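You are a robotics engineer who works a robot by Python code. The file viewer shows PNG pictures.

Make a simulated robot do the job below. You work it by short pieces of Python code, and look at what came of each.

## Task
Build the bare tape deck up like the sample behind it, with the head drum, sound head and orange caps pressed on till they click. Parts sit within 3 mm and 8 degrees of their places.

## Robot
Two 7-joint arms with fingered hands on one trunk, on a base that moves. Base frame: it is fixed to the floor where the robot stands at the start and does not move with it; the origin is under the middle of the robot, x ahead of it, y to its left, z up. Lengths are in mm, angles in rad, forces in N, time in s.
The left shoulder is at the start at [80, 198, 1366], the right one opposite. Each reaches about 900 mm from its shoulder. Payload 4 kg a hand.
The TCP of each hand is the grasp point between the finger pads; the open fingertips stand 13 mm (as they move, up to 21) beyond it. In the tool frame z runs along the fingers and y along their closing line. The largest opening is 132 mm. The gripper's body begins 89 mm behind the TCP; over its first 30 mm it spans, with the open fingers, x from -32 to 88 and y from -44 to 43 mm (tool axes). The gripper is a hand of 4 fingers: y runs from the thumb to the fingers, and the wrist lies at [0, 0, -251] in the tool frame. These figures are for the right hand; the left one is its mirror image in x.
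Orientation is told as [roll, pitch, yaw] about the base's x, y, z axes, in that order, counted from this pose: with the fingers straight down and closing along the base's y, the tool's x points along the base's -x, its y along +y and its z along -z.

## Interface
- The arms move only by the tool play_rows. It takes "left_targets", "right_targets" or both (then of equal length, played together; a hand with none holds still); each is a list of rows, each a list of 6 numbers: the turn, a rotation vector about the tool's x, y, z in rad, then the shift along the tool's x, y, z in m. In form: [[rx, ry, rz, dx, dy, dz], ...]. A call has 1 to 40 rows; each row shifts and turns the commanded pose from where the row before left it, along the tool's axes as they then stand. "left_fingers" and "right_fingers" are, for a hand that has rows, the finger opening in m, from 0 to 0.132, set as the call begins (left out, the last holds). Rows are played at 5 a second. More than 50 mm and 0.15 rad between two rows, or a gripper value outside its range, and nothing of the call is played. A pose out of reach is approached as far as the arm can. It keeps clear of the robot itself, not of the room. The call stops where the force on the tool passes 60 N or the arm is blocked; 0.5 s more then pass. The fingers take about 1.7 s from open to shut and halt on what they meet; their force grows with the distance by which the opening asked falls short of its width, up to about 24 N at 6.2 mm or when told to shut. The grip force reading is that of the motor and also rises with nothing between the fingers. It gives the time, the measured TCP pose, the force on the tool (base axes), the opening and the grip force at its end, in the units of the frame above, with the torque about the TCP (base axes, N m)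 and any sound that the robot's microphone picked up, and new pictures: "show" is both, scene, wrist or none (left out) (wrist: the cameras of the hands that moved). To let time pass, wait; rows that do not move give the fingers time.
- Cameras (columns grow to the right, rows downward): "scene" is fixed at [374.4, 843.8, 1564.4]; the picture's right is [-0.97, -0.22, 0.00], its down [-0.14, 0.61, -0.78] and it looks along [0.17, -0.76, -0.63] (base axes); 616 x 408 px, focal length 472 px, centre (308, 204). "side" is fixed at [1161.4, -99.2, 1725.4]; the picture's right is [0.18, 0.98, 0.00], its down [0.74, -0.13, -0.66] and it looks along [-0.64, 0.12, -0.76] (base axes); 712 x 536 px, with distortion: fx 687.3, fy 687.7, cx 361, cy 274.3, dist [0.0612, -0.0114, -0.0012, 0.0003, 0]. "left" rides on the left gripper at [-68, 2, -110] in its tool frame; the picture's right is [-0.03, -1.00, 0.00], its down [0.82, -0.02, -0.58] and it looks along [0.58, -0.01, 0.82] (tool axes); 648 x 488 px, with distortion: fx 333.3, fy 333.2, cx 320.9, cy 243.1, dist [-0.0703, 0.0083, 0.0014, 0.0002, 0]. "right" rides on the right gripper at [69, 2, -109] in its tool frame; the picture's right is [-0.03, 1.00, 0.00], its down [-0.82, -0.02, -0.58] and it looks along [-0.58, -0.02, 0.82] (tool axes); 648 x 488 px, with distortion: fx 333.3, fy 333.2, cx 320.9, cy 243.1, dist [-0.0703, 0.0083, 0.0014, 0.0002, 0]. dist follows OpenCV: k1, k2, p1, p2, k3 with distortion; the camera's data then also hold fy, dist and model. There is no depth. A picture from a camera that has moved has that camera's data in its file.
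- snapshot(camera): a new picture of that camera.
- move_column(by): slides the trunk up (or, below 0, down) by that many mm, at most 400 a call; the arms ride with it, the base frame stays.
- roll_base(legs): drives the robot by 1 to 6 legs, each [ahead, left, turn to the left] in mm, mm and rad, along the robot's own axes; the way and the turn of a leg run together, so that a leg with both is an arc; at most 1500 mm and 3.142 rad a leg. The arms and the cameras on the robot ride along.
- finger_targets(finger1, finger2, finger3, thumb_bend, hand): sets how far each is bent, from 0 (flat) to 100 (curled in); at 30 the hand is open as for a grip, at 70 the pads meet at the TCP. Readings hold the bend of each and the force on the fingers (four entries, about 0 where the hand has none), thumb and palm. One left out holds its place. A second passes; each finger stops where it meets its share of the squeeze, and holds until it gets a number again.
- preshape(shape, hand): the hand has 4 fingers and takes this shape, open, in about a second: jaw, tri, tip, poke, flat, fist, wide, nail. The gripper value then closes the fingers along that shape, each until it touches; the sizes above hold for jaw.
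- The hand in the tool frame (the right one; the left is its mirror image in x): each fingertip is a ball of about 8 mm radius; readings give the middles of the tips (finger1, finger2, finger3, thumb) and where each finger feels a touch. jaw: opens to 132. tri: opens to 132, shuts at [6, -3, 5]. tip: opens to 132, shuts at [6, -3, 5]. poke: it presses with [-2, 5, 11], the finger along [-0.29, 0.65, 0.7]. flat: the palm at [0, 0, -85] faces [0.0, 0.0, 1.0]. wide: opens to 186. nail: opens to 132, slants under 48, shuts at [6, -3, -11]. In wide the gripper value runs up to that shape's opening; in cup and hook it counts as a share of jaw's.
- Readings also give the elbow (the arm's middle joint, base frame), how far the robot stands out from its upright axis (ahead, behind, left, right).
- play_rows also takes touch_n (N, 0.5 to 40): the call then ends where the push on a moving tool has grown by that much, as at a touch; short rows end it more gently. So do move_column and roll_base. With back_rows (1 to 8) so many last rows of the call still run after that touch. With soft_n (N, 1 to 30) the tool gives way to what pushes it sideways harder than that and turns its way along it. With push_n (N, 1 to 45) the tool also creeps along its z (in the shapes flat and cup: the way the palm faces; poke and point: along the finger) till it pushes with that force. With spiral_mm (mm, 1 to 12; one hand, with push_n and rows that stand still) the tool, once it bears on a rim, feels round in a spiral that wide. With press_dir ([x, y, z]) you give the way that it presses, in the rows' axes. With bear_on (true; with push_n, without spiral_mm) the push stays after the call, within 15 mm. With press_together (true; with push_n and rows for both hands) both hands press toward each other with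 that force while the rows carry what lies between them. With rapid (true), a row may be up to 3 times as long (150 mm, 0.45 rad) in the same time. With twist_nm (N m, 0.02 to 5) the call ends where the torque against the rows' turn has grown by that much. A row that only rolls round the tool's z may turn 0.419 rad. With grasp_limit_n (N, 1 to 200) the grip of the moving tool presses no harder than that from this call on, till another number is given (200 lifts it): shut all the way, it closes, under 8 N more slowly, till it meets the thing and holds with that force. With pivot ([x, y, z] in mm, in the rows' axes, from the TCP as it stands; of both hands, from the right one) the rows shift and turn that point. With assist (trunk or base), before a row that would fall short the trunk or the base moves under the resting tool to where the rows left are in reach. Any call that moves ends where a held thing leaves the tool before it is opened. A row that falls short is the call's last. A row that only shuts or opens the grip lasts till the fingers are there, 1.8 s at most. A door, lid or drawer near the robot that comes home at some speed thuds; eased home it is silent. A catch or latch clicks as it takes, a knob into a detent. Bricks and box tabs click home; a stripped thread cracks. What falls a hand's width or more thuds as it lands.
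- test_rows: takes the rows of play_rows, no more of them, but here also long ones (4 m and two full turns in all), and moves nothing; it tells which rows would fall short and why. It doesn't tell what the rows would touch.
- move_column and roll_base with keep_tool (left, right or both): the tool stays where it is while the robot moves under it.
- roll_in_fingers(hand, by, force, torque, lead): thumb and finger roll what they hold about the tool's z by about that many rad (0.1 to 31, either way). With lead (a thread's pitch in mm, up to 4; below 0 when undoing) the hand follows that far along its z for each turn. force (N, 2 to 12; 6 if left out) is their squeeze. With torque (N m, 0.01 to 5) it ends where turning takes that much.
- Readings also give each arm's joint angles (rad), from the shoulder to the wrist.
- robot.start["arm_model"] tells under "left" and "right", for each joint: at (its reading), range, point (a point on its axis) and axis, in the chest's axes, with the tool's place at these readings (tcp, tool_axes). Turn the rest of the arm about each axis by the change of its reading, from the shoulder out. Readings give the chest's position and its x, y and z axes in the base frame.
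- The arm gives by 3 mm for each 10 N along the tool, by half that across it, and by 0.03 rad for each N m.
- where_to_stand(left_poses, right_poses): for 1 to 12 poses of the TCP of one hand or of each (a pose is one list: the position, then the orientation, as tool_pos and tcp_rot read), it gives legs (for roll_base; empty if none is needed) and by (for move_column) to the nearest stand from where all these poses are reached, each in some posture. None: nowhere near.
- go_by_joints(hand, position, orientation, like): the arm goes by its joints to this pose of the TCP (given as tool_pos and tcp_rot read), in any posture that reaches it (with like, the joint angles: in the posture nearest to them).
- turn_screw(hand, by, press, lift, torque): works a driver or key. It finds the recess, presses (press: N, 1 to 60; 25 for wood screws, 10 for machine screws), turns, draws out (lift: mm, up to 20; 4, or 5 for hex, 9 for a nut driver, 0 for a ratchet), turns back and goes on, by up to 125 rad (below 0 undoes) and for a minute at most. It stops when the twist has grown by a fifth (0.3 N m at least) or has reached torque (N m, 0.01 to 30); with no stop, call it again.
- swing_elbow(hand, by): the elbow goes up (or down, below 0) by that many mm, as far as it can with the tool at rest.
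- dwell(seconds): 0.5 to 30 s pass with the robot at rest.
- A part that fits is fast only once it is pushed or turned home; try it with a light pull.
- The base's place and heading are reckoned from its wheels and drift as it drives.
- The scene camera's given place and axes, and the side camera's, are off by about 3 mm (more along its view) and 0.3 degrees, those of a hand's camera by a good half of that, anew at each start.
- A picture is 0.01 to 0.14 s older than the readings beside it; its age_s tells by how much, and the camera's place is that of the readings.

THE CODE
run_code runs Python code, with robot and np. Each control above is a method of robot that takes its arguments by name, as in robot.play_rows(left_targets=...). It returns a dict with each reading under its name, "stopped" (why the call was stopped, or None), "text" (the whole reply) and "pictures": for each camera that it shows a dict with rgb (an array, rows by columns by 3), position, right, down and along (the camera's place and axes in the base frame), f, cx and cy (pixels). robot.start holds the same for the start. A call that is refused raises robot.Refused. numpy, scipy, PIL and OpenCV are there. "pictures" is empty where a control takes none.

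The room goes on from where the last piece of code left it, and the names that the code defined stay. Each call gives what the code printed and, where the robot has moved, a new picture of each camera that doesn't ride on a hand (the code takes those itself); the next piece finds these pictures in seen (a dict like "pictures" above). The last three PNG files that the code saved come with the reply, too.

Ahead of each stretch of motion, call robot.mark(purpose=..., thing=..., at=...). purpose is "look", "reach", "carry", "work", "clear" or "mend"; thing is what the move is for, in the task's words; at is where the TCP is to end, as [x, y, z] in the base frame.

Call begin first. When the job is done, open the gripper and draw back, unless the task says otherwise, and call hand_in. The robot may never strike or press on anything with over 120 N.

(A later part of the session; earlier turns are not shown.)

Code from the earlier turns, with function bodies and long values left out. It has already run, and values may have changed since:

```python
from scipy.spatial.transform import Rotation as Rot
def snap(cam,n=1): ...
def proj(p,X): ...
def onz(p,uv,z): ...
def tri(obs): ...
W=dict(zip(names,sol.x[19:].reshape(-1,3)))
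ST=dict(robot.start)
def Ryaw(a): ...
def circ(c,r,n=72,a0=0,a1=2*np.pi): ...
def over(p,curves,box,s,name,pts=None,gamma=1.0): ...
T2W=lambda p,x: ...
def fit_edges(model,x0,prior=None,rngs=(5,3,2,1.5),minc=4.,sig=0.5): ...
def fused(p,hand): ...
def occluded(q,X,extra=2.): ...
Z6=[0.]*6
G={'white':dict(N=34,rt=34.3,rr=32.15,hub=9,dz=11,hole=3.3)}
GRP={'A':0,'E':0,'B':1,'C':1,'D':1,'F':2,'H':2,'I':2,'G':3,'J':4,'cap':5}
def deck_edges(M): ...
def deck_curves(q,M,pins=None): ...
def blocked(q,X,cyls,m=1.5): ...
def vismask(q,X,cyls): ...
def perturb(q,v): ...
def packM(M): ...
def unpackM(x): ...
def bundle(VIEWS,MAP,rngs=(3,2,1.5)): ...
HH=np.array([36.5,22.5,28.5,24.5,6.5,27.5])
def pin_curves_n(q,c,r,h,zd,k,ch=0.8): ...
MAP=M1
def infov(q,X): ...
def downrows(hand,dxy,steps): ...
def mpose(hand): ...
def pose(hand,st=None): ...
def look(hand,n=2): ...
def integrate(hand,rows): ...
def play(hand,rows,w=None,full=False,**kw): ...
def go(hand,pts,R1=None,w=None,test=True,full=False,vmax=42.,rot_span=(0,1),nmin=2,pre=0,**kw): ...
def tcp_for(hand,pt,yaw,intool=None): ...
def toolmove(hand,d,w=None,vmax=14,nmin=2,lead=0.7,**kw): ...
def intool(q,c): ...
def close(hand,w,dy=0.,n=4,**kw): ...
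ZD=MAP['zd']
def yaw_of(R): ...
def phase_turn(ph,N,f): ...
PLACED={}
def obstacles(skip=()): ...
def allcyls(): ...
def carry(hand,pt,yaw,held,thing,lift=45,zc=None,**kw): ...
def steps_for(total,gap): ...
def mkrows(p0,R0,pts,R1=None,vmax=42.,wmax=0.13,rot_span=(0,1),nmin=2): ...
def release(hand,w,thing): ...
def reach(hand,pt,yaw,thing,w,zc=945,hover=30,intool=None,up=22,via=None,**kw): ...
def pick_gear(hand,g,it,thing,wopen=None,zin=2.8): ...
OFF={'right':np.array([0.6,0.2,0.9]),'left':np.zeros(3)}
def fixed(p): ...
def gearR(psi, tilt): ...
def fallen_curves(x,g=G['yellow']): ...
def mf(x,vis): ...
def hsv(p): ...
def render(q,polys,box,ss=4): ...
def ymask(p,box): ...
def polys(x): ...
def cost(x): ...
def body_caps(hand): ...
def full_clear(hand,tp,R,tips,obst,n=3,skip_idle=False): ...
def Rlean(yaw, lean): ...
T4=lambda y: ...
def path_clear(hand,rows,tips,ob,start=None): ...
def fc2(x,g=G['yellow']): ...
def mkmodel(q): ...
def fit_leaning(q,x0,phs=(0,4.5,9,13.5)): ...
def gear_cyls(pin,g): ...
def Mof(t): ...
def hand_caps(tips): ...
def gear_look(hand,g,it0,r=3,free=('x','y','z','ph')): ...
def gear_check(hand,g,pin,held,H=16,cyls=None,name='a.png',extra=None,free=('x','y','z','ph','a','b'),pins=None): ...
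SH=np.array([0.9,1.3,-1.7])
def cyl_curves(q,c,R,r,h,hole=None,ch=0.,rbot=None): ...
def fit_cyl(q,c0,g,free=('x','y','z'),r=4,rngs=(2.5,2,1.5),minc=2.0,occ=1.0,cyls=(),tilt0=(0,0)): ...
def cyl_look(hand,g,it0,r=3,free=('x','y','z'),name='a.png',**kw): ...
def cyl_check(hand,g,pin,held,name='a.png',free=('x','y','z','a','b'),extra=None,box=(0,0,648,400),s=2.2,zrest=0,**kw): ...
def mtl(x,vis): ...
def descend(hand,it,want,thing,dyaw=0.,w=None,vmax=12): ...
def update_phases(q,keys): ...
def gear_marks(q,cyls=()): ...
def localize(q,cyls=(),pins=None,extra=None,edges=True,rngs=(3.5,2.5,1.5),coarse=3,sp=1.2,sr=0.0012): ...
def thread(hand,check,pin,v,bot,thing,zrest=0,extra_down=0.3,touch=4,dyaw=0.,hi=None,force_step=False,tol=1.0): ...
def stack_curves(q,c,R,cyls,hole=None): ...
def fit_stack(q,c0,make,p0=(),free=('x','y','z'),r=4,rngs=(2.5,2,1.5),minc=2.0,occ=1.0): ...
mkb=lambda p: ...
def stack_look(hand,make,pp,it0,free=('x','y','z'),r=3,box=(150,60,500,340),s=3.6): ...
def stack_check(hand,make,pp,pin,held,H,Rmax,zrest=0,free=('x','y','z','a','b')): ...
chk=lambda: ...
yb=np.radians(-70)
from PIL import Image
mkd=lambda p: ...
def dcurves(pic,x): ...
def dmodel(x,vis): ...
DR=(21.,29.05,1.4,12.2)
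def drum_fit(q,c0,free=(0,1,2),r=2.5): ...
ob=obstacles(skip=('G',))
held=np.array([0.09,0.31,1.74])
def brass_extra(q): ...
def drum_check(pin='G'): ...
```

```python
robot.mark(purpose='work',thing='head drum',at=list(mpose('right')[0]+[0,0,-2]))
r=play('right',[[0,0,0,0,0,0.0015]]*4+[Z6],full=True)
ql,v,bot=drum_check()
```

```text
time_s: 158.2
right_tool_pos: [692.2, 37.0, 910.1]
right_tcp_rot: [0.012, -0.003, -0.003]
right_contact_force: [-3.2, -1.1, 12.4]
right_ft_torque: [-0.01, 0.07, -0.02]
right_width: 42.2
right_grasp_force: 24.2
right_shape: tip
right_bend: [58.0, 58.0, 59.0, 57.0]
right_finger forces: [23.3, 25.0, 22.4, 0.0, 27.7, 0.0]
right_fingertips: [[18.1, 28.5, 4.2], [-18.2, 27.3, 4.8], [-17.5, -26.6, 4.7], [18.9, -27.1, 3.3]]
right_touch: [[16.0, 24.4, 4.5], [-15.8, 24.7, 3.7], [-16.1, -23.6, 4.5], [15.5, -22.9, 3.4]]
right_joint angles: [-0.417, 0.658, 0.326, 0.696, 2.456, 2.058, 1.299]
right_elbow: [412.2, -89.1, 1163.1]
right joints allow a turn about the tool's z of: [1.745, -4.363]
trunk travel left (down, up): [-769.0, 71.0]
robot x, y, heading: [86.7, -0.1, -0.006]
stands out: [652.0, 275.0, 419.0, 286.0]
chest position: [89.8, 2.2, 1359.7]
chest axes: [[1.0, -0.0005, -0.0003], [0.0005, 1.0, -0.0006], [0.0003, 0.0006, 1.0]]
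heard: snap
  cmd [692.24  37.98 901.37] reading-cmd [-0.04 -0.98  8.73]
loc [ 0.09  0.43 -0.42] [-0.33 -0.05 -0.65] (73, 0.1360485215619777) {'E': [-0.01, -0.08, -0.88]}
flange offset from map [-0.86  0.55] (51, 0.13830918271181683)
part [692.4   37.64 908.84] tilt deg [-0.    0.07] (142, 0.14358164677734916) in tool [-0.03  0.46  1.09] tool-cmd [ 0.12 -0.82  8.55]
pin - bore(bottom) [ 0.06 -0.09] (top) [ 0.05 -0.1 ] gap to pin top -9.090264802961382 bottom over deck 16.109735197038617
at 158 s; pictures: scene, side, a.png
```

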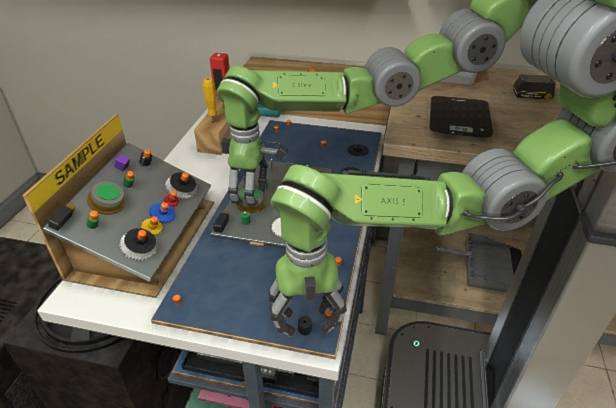

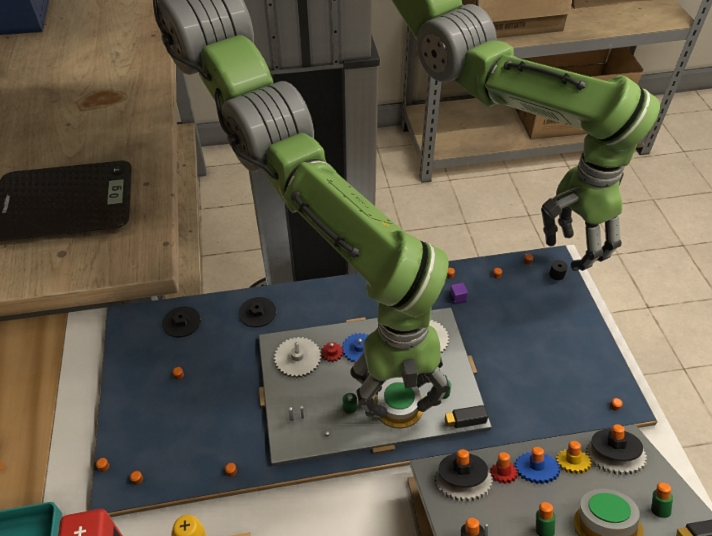

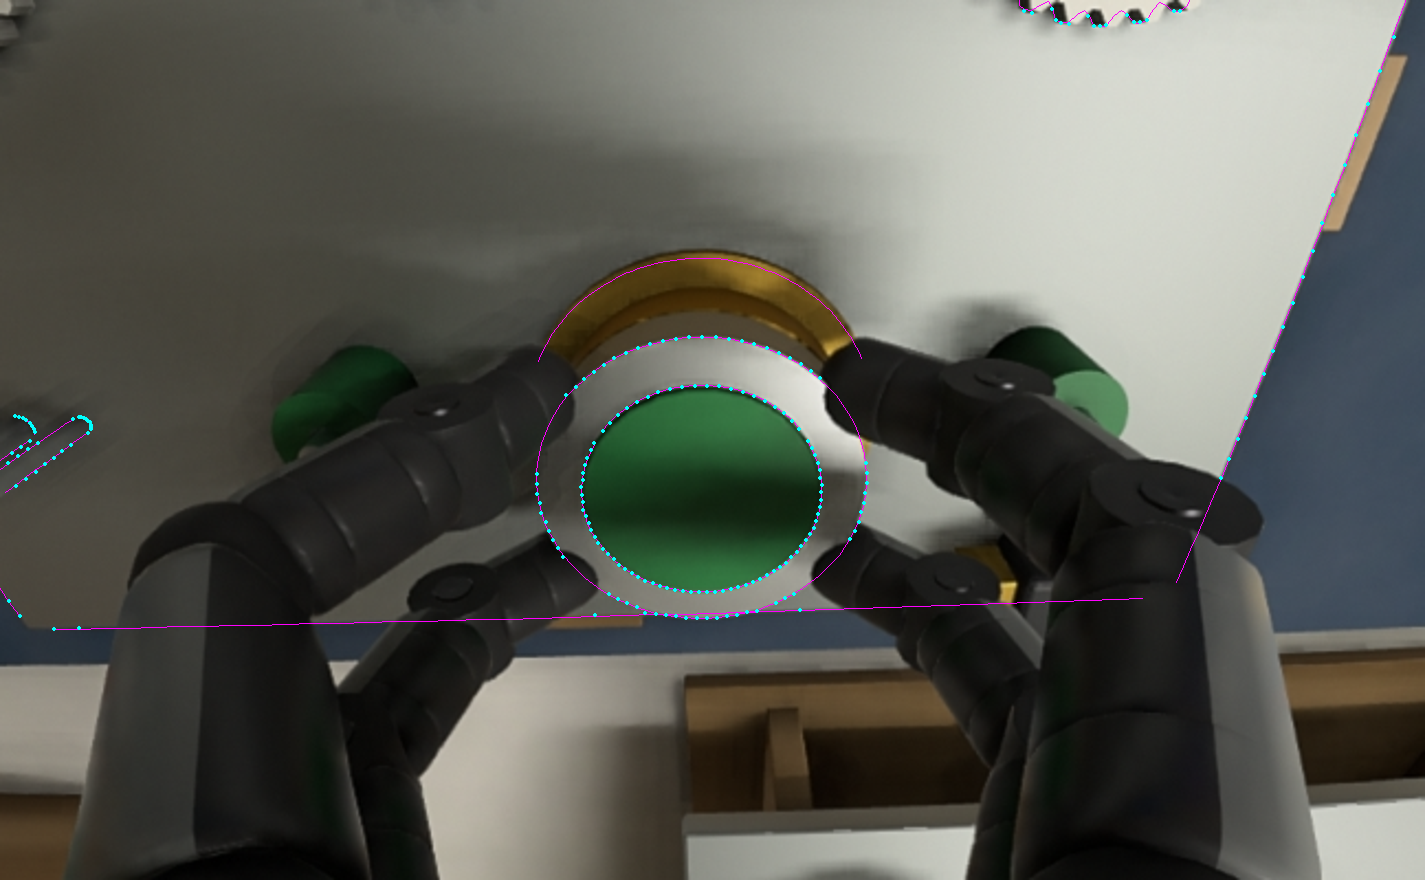

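```python
robot.mark(purpose='work',thing='head drum',at=list(mpose('right')[0]+[0,0,1]))
r=play('right',[[0,0,0,0,0,-0.0035],[0,0,0,0,0,-0.003],[0,0,0,0,0,-0.0028],Z6])
ql,v,bot=drum_check()
```

```text
right pos [691.9, 35.6, 911.7] rot [0.007, 0.0, -0.003] F [0.0, 0.1, -3.9] w 42.1 gf 24.4 stopped: None
  >> right joints allow a turn about the tool's z of: [1.745, -4.363]
  cmd [692.24  37.98 910.67] reading-cmd [-0.34 -2.38  1.03]
loc [-0.02  0.74 -0.76] [ 0.96 -0.08 -1.23] (86, 0.19082534182450314) {'A': [-0.01, -0.01, 0.86], 'E': [-0.11, 0.1, 1.84]}
flange offset from map [-0.77  0.33] (53, 0.15884726673188806)
part [692.45  37.39 908.91] tilt deg [0.04 0.01] (143, 0.09769473607514363) in tool [-0.1   0.36  2.02] tool-cmd [ 0.11 -0.96  0.26]
pin - bore(bottom) [0.01 0.14] (top) [0.01 0.15] gap to pin top -9.019121718345627 bottom over deck 16.180878281654373
at 159 s; pictures: scene, side, a.png
```

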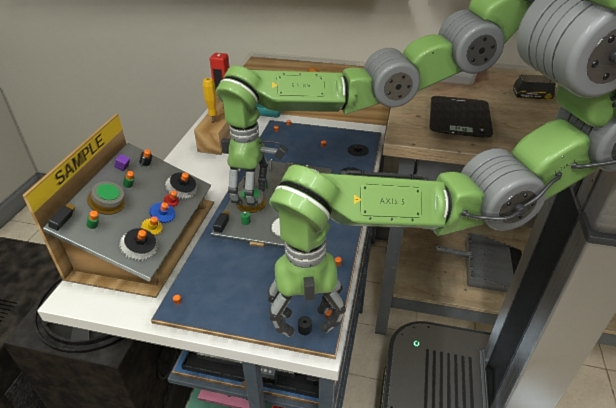

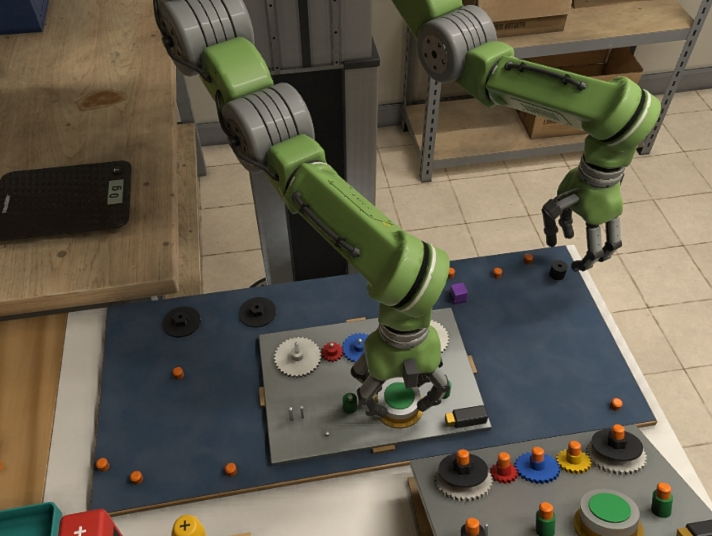

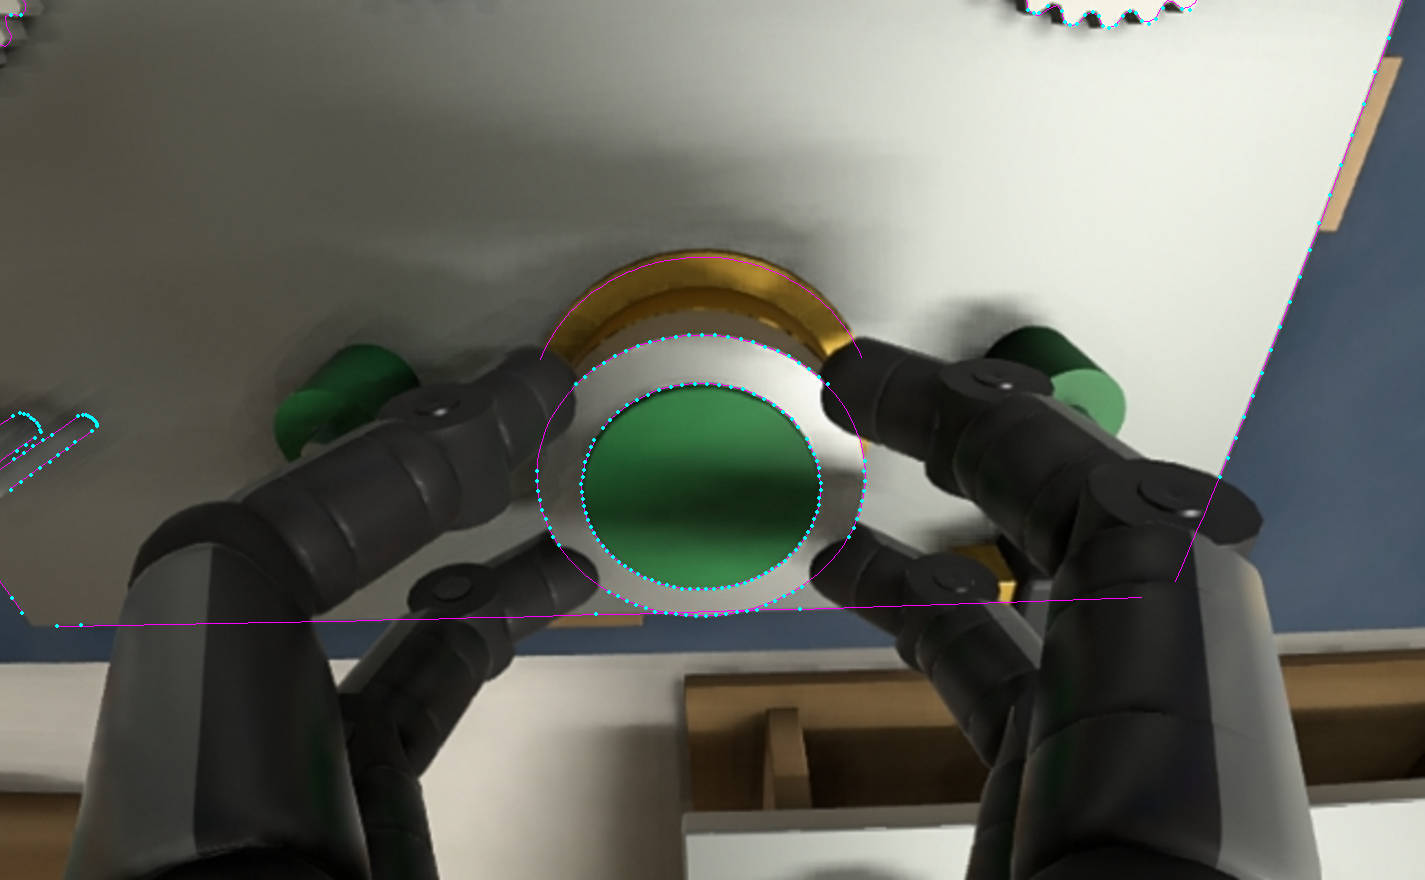

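```python
PLACED['drum']=[(MAP['xy']['G'],29,ZD+16,ZD+28.3),(MAP['xy']['G'],21,ZD+28.3,ZD+29.8)]
s=fixed(snap('side',3)); sc=fixed(snap('scene',3))
print('yellow',tri([(sc,(208,80)),(s,(187,525))]) if True else '')
print('red',tri([(sc,(219,55)),(s,(88,525))]))
print('block',onz(sc,np.array([[197,150],[222,152],[242,124]]),870))
print({k:[(r,round(z0-ZD,1),round(z1-ZD,1)) for c,r,z0,z1 in l] for k,l in PLACED.items()})
over(sc,[],(180,40,400,200),6,'a.png')
```

```text
yellow (array([ 879.34, -222.47, 1052.51]), [array([ 0.2, -0.2]), array([0.5, 0.6])])
red (array([ 876.9 , -305.8 , 1087.06]), [array([ 0.3, -0.2]), array([0.7, 0.9])])
block [[ 915.72 -166.59  870.  ]
 [ 845.19 -171.88  870.  ]
 [ 842.57 -330.25  870.  ]]
{'gA': [(34.3, np.float64(0.0), np.float64(5.0)), (9, np.float64(5.0), np.float64(16.0))], 'gC': [(26.3, np.float64(0.0), np.float64(5.0)), (9, np.float64(5.0), np.float64(16.0))], 'gD': [(20.3, np.float64(0.0), np.float64(5.0)), (9, np.float64(5.0), np.float64(16.0))], 'rH': [(10, np.float64(0.0), np.float64(22.3))], 'gB': [(16.3, np.float64(0.0), np.float64(5.0)), (9, np.float64(5.0), np.float64(16.0))], 'gE': [(34.3, np.float64(0.0), np.float64(5.0)), (9, np.float64(5.0), np.float64(16.0))], 'brass': [(35, np.float64(0.0), np.float64(4.5)), (29, np.float64(4.5), np.float64(16.0))], 'rF': [(10, np.float64(0.0), np.float64(22.3))], 'drum': [(29, np.float64(16.0), np.float64(28.3)), (21, np.float64(28.3), np.float64(29.8))]}
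at 159 s; pictures: a.png
```

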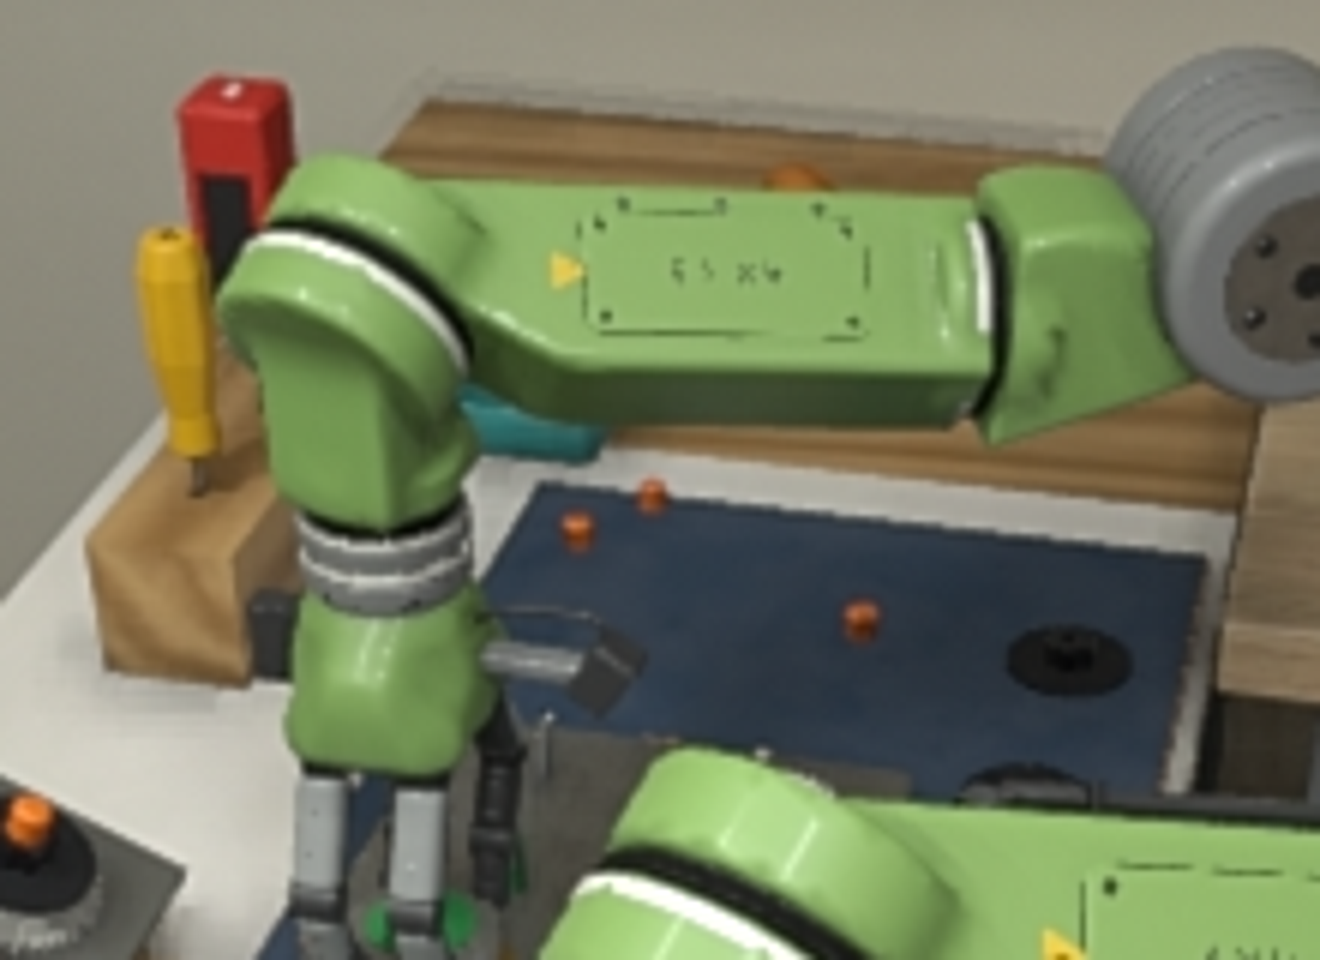

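```python
release('right',54,'head drum')
reach('right',W['cap3']+SH,0.,'orange cap',w=30,zc=945,hover=28,up=20)
qc=fused(look('right',3),'right')
print(intool(qc,W['cap3']+SH))
over(qc,[],(200,60,460,260),5,'a.png',gamma=0.8)
```

```text
right pos [692.4, 36.8, 914.0] rot [0.009, -0.002, -0.002] F [-0.6, 0.9, 0.4] w 54.7 gf 0.0 stopped: None
  >> right joints allow a turn about the tool's z of: [1.745, -4.363]
  cmd [692.24  37.98 910.67] reading-cmd [ 0.16 -1.18  3.33]
right pos [749.5, -316.8, 915.0] rot [0.004, 0.001, -0.001] F [-0.4, 0.4, -0.3] w 30.2 gf 0.0 stopped: None
  >> right joints allow a turn about the tool's z of: [2.269, -3.84]
  cmd [ 749.02 -315.28  913.01] reading-cmd [ 0.48 -1.52  1.99]
[19.    0.63 31.99]
at 165 s; pictures: scene, side, a.png
```

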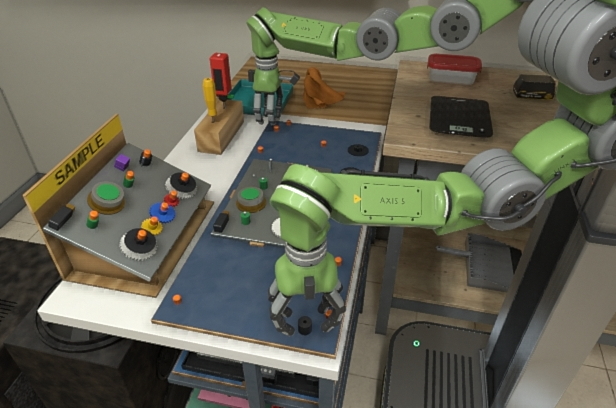

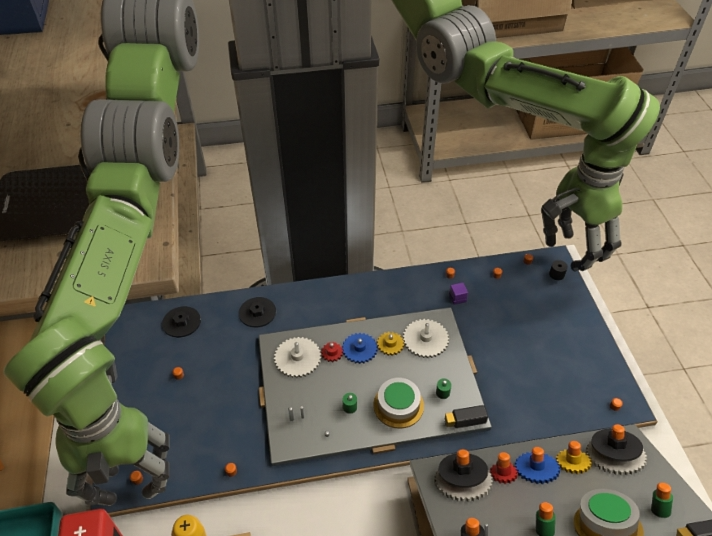

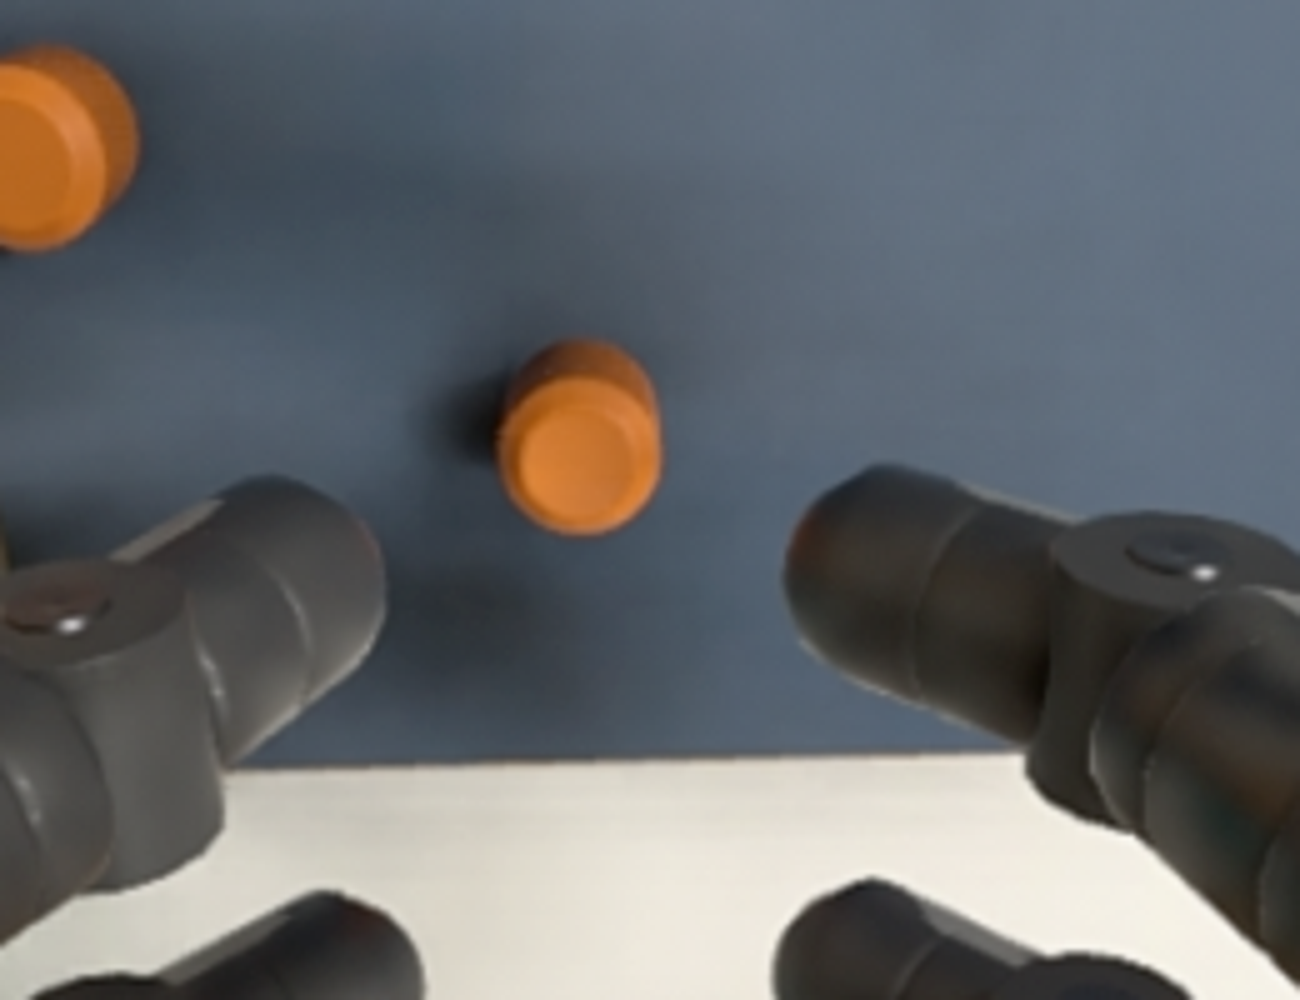

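```python
G['black']=dict(r=12.3,h=22.,hole=3.1)
q,v,it=cyl_look('left',G['black'],[-17.56,0.77,32.79],free=('x','y'),r=2)
descend('left',it,[-18,-0.3,-1.0],'black roller')
q,v,it=cyl_look('left',G['black'],[-18,-0.3,0],r=3)
print(ST['left_fingertips'])
```

```text
(153, 0.15347208362700057) in tool [-17.39   0.74  32.79] tilt [0. 0.] r,h,hole [12.3 22.   3.1]
left pos [486.5, 362.8, 894.0] rot [-0.001, 0.0, -1.222] F [0.9, 0.8, 0.3] w 42.7 gf 0.1 stopped: None
  >> left joints allow a turn about the tool's z of: [4.014, -2.443]
  cmd [488.06 363.04 891.75] reading-cmd [-1.56 -0.24  2.25]
(151, 0.12540834769243037) in tool [-18.47  -0.44  -0.08] tilt [0. 0.] r,h,hole [12.3 22.   3.1]
[[-18.6, 29.2, 4.9], [18.2, 29.0, 5.2], [18.0, -29.5, 5.5], [-17.9, -29.7, 5.2]]
at 166 s; pictures: scene, side, a.png
```

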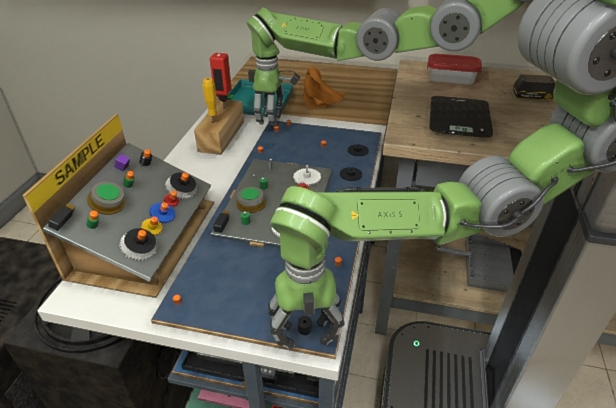

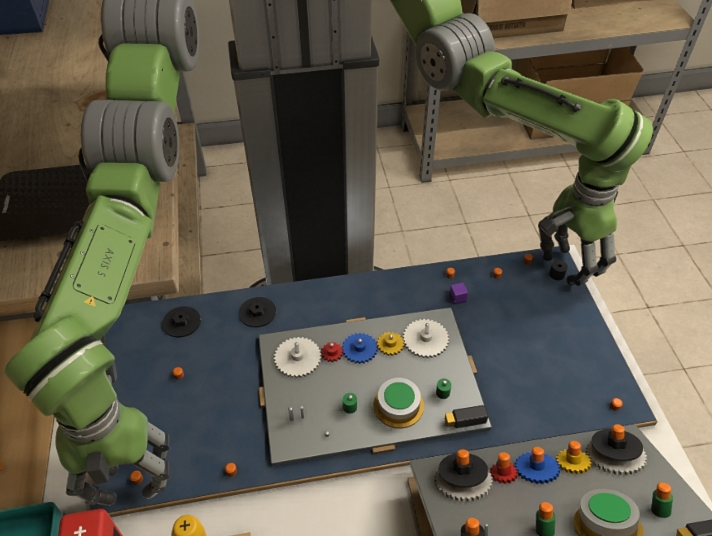

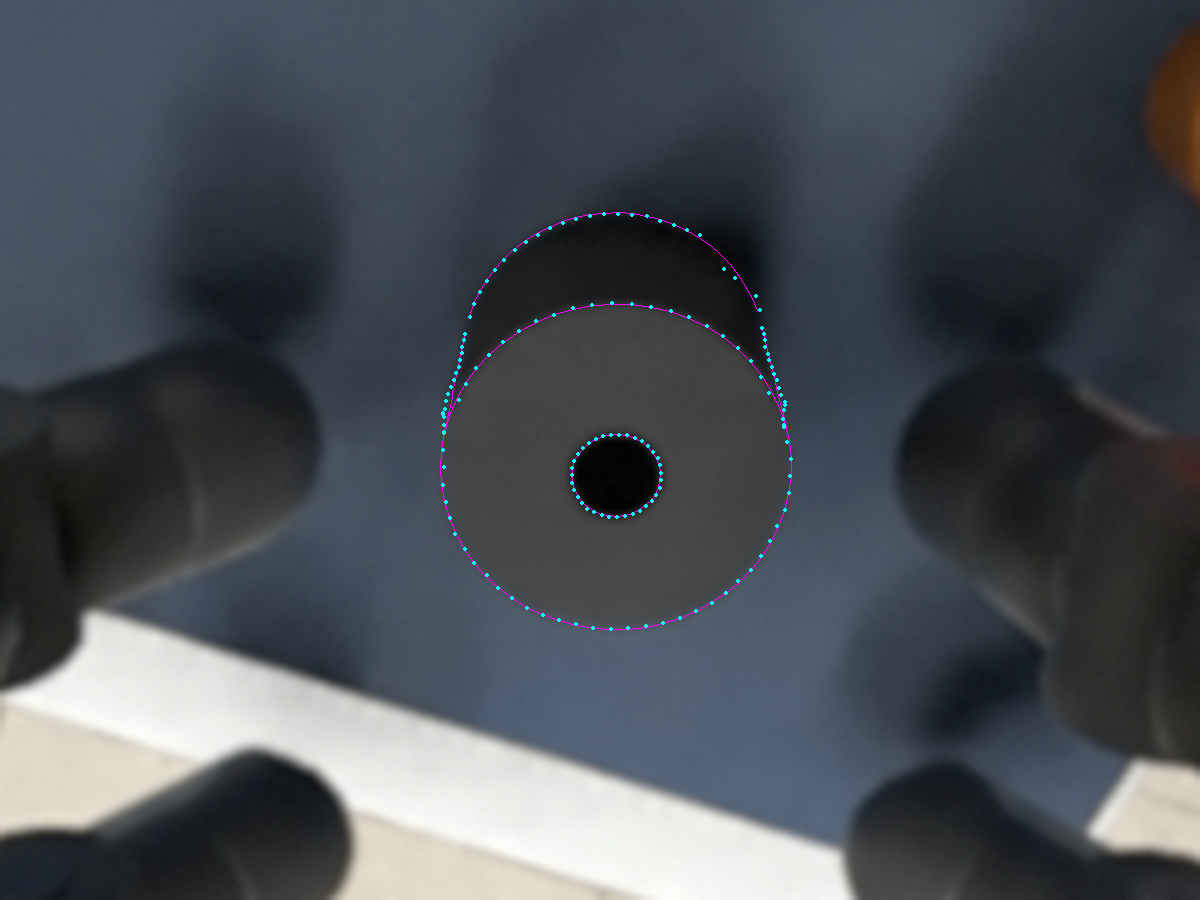

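```python
close('left',0,n=5,grasp_limit_n=18)
q,v,it=cyl_look('left',G['black'],[-18,-0.3,-0.5],r=2,free=('x','y','z','a','b'))
ff=ST['left_finger forces']
if ff[0]>10 and ff[4]>10 and np.abs(v[3:5]).max()<0.03:
    held=it.copy()
    carry('left',np.r_[MAP['xy']['I'],ZD+29+3.2+22]-np.array([0.3,0,2.3]),yb,held,'black roller',zc=957,vmax=38)
    chk=lambda:cyl_check('left',G['black'],'I',held)
    ql,v,bot=chk()
```

```text
left pos [486.4, 362.8, 894.0] rot [0.001, 0.002, -1.222] F [0.4, -0.3, -0.4] w 13.2 gf 17.5 stopped: None
  >> left joints allow a turn about the tool's z of: [4.014, -2.443]
  cmd [488.06 363.04 891.75] reading-cmd [-1.66 -0.24  2.25]
  tips [[-17.7, 15.8, 3.7], [18.6, 4.4, 4.7], [18.2, -6.3, 4.0], [-18.5, -18.1, 5.1]] forces [14.8, 0.0, 0.0, 0.1, 14.9, 0.0] touch [[-17.7, 11.2, 4.0], None, None, [-17.4, -13.0, 3.9]]
(126, 0.0930874532201438) in tool [-18.64  -0.7   -1.51] tilt [ 0.95 -0.8 ] r,h,hole [12.3 22.   3.1]
left pos [519.4, 284.2, 952.1] rot [0.0, 0.006, -1.221] F [-0.3, -0.7, -1.3] w 1.8 gf 0.1 stopped: stopped in row 7 (left hand): the held thing left the tool; the commanded pose is now the measured one
  >> left joints allow a turn about the tool's z of: [4.363, -1.92] | stopped in row 7 (left hand): the held thing left the tool; the commanded pose is now the measured one
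  (commanded place reset to the reading)
  cmd [519.4 284.2 952.1] reading-cmd [0. 0. 0.]
Traceback (most recent call last):
  File "code54", line 7, in cyl_check
    ql=localize(qa,[(c,g['r']+1,c[2]-g['h'],c[2])]+allcyls(),extra=extra)
  File "code69", line 33, in localize
    x,pts,st=fit_edges(model,x0,prior=prior,rngs=rngs,sig=0.8)
             ~~~~~~~~~^^^^^^^^^^^^^^^^^^^^^^^^^^^^^^^^^^^^^^^^
  File "code17", line 20, in fit_edges
    M=model(x,True); T=[]
  File "code69", line 29, in model
    r=perturb(q,x[:6]); U=proj(r,np.vstack(moved(x))); return [(r,U[a:b],m) for a,b,m in zip(ii[:-1],ii[1:],ms)]
                                 ~~~~~~~~~^^^^^^^^^^
ValueError: need at least one array to concatenate
at 170 s; pictures: scene, side, a.png
```

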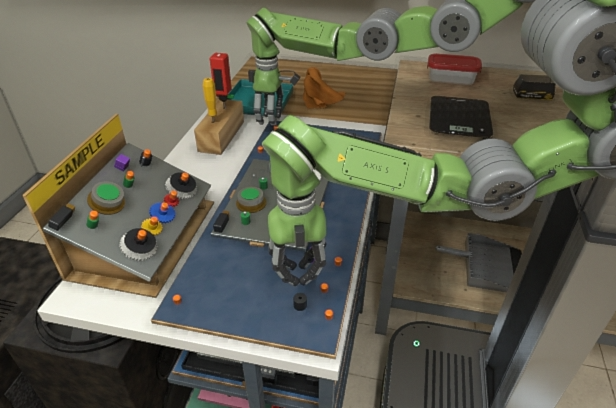

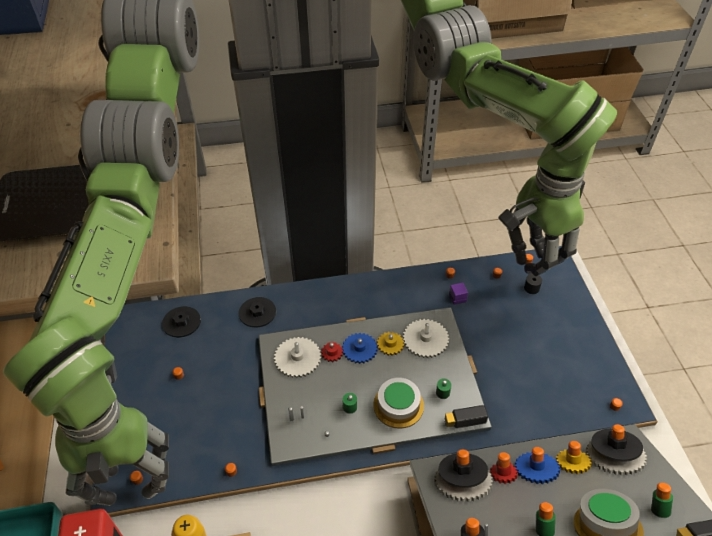

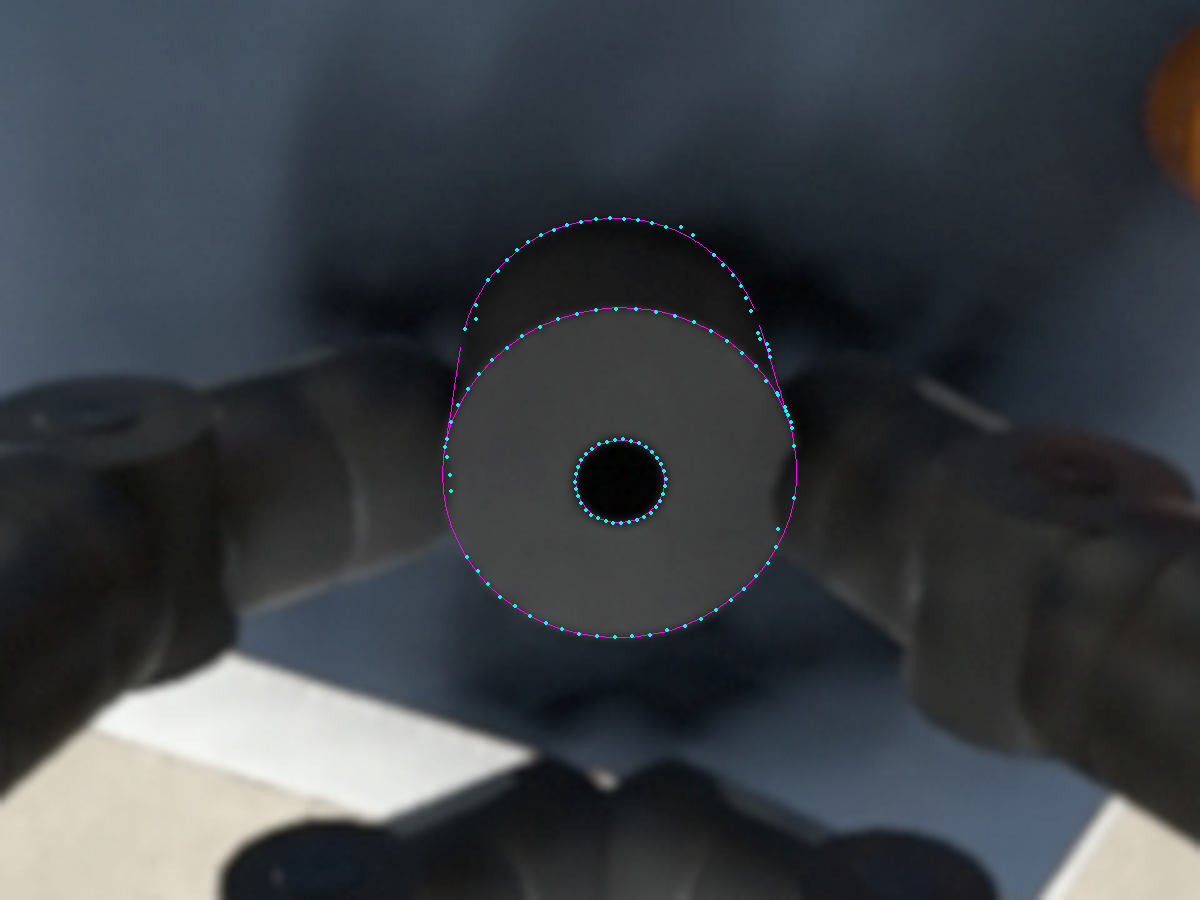

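```python
q=fused(look('left',3),'left')
s=fixed(snap('side',3)); sc=fixed(snap('scene',3))
Image.fromarray(q['rgb'].astype(np.uint8)).resize((1296,976),Image.LANCZOS).save('a.png')
over(s,[],(480,230,590,310),10,'b.png',gamma=0.7)
over(sc,[],(260,250,360,330),10,'c.png',gamma=0.7)
print({k:ST[k] for k in ST if k.startswith('left')})
```

```text
{'left_tool_pos': [519.4, 284.2, 952.1], 'left_tcp_rot': [0.0, 0.006, -1.221], 'left_contact_force': [-0.3, -0.7, -1.3], 'left_ft_torque': [-0.05, -0.02, 0.0], 'left_width': 1.8, 'left_grasp_force': 0.1, 'left_shape': 'tip', 'left_bend': [70.0, 70.0, 70.0, 67.0], 'left_finger forces': [0.0, 0.1, 0.0, 0.1, 0.0, 0.0], 'left_fingertips': [[-18.4, 8.2, 4.4], [17.7, 6.3, 5.2], [18.2, -6.9, 6.7], [-18.7, -11.0, 5.1]], 'left_joint angles': [0.241, -0.614, 1.496, 1.0, 0.906, -2.403, 1.021], 'left_elbow': [222.5, 210.4, 1144.9], 'left_mean force': [0.22, 0.12, -0.03], "left joints allow a turn about the tool's z of": [4.363, -1.92], 'left_touch': [[-17.7, 11.2, 4.0], None, None, [-17.4, -13.0, 3.9]]}
at 170 s; pictures: a.png, b.png, c.png
```

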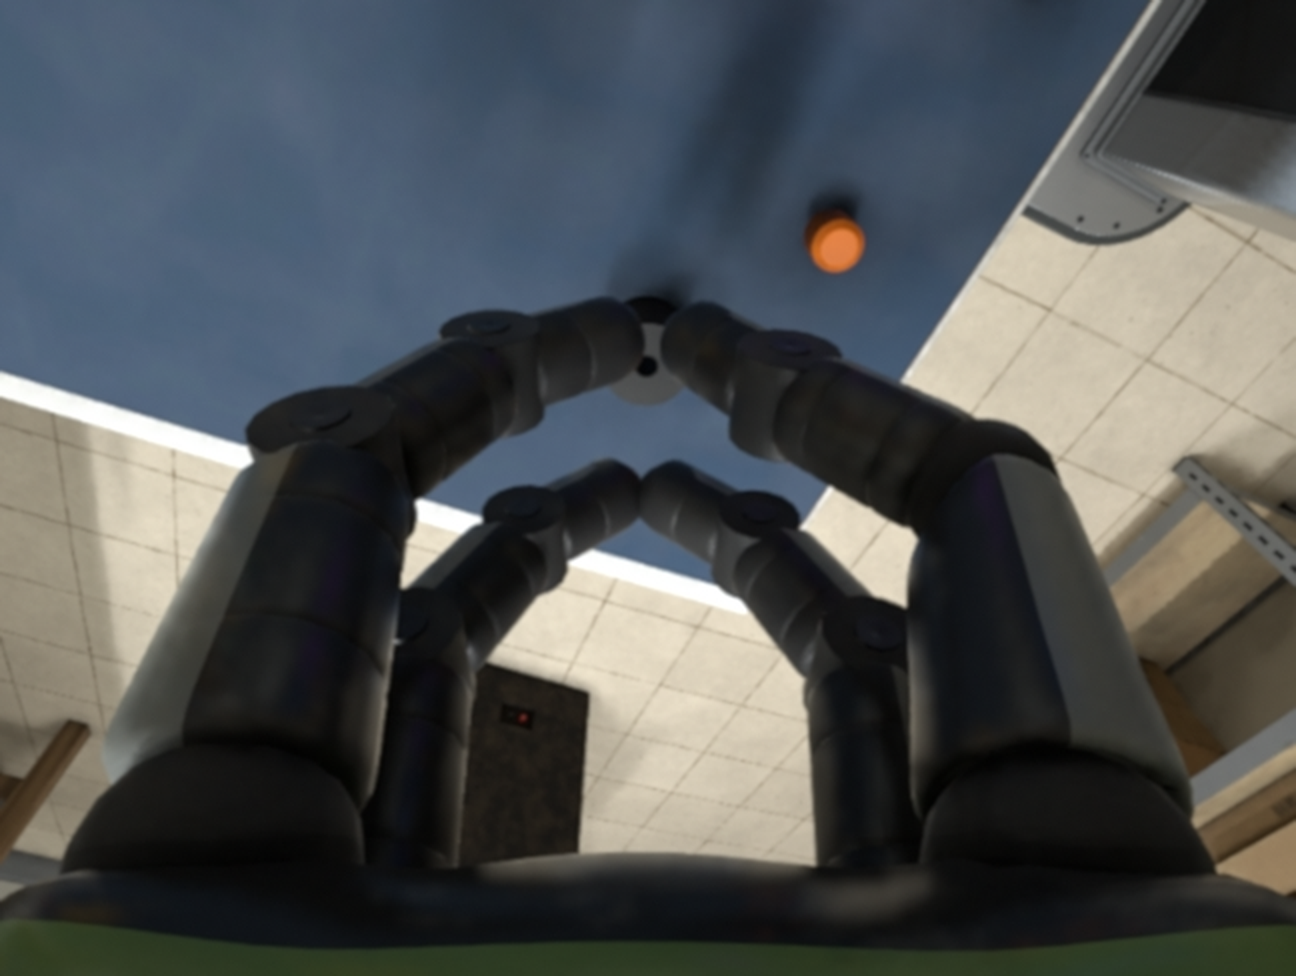

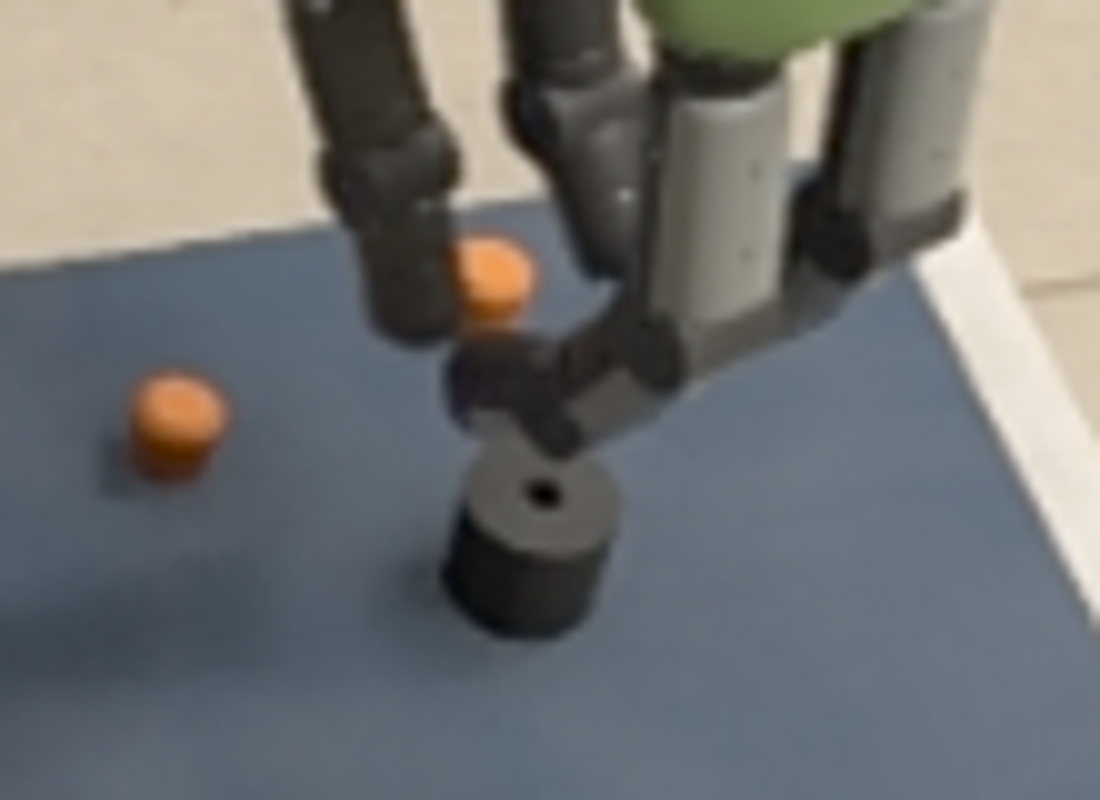

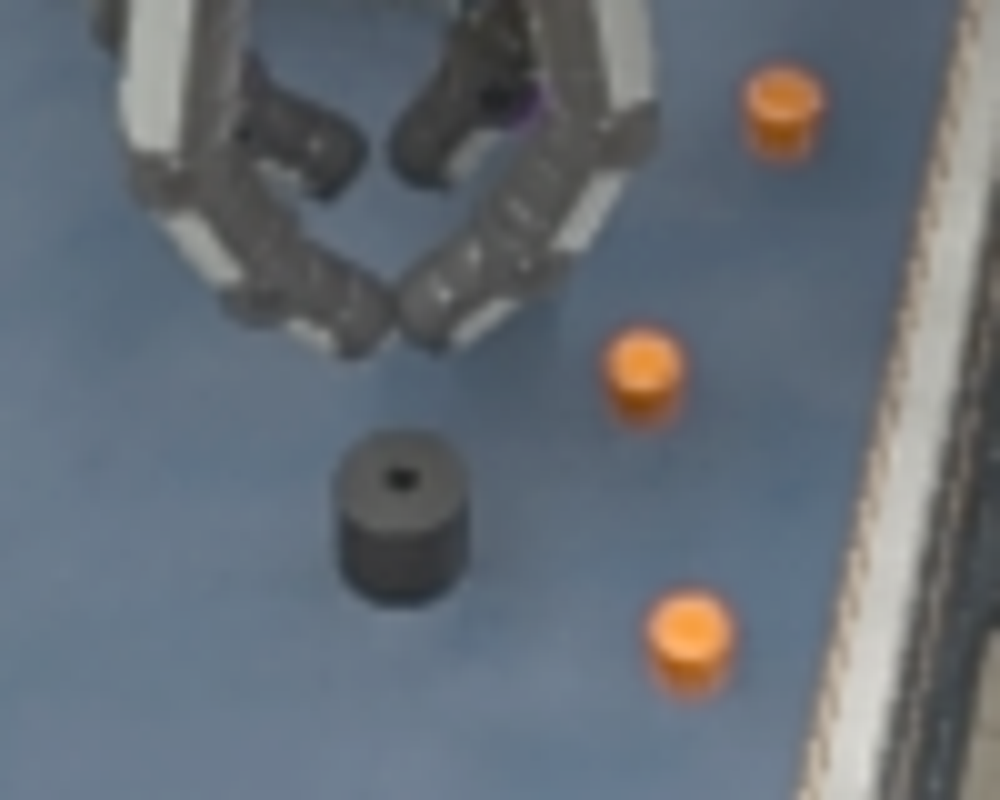

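```python
X,res=tri([(s,(480+54.3,230+49.3)),(sc,(260+40.1,250+47.8)),(q,(323.3,182.8))]); print(X,res)
Xq=onz(q,np.array([[323.1,182.6]]),892.8)[0]; print(Xq,intool(q,Xq))
v,cs,pts,st=fit_cyl(s,X,G['black'],free=('x','y'),r=2) if False else (None,)*4
it=intool(q,Xq)
p0,R0=pose('left'); 
print('reading',mpose('left')[0],'fused',q['tp'])
tgt=p0+R0@(it-np.array([-18,-0.5,22.]))+np.array([1.2,0.5,-1.5])
robot.mark(purpose='mend',thing='black roller',at=list(tgt-[0,0,26]))
go('left',[p0+(tgt-p0)*[0.9,0.9,0.4],tgt],w=42,vmax=14)
q,v,it=cyl_look('left',G['black'],[-18,-0.5,22],r=4)
```

```text
[513.78 295.19 894.12] [array([-0.7, -0.2]), array([0. , 0.2]), array([-1.6,  0.9])]
[513.06 294.87 892.8 ] [12.03 -1.56 59.34]
reading [519.4 284.2 952.1] fused [518.82 283.83 952.07]
left pos [508.7, 313.9, 913.2] rot [-0.002, 0.008, -1.221] F [-1.2, -0.1, -1.1] w 40.9 gf 0.0 stopped: None
  >> left joints allow a turn about the tool's z of: [4.189, -2.269]
  cmd [509.33 312.56 913.26] reading-cmd [-0.63  1.34 -0.06]
(150, 0.09525264120656328) in tool [-19.1   -2.11  19.34] tilt [0. 0.] r,h,hole [12.3 22.   3.1]
at 172 s; pictures: scene, side, a.png
```

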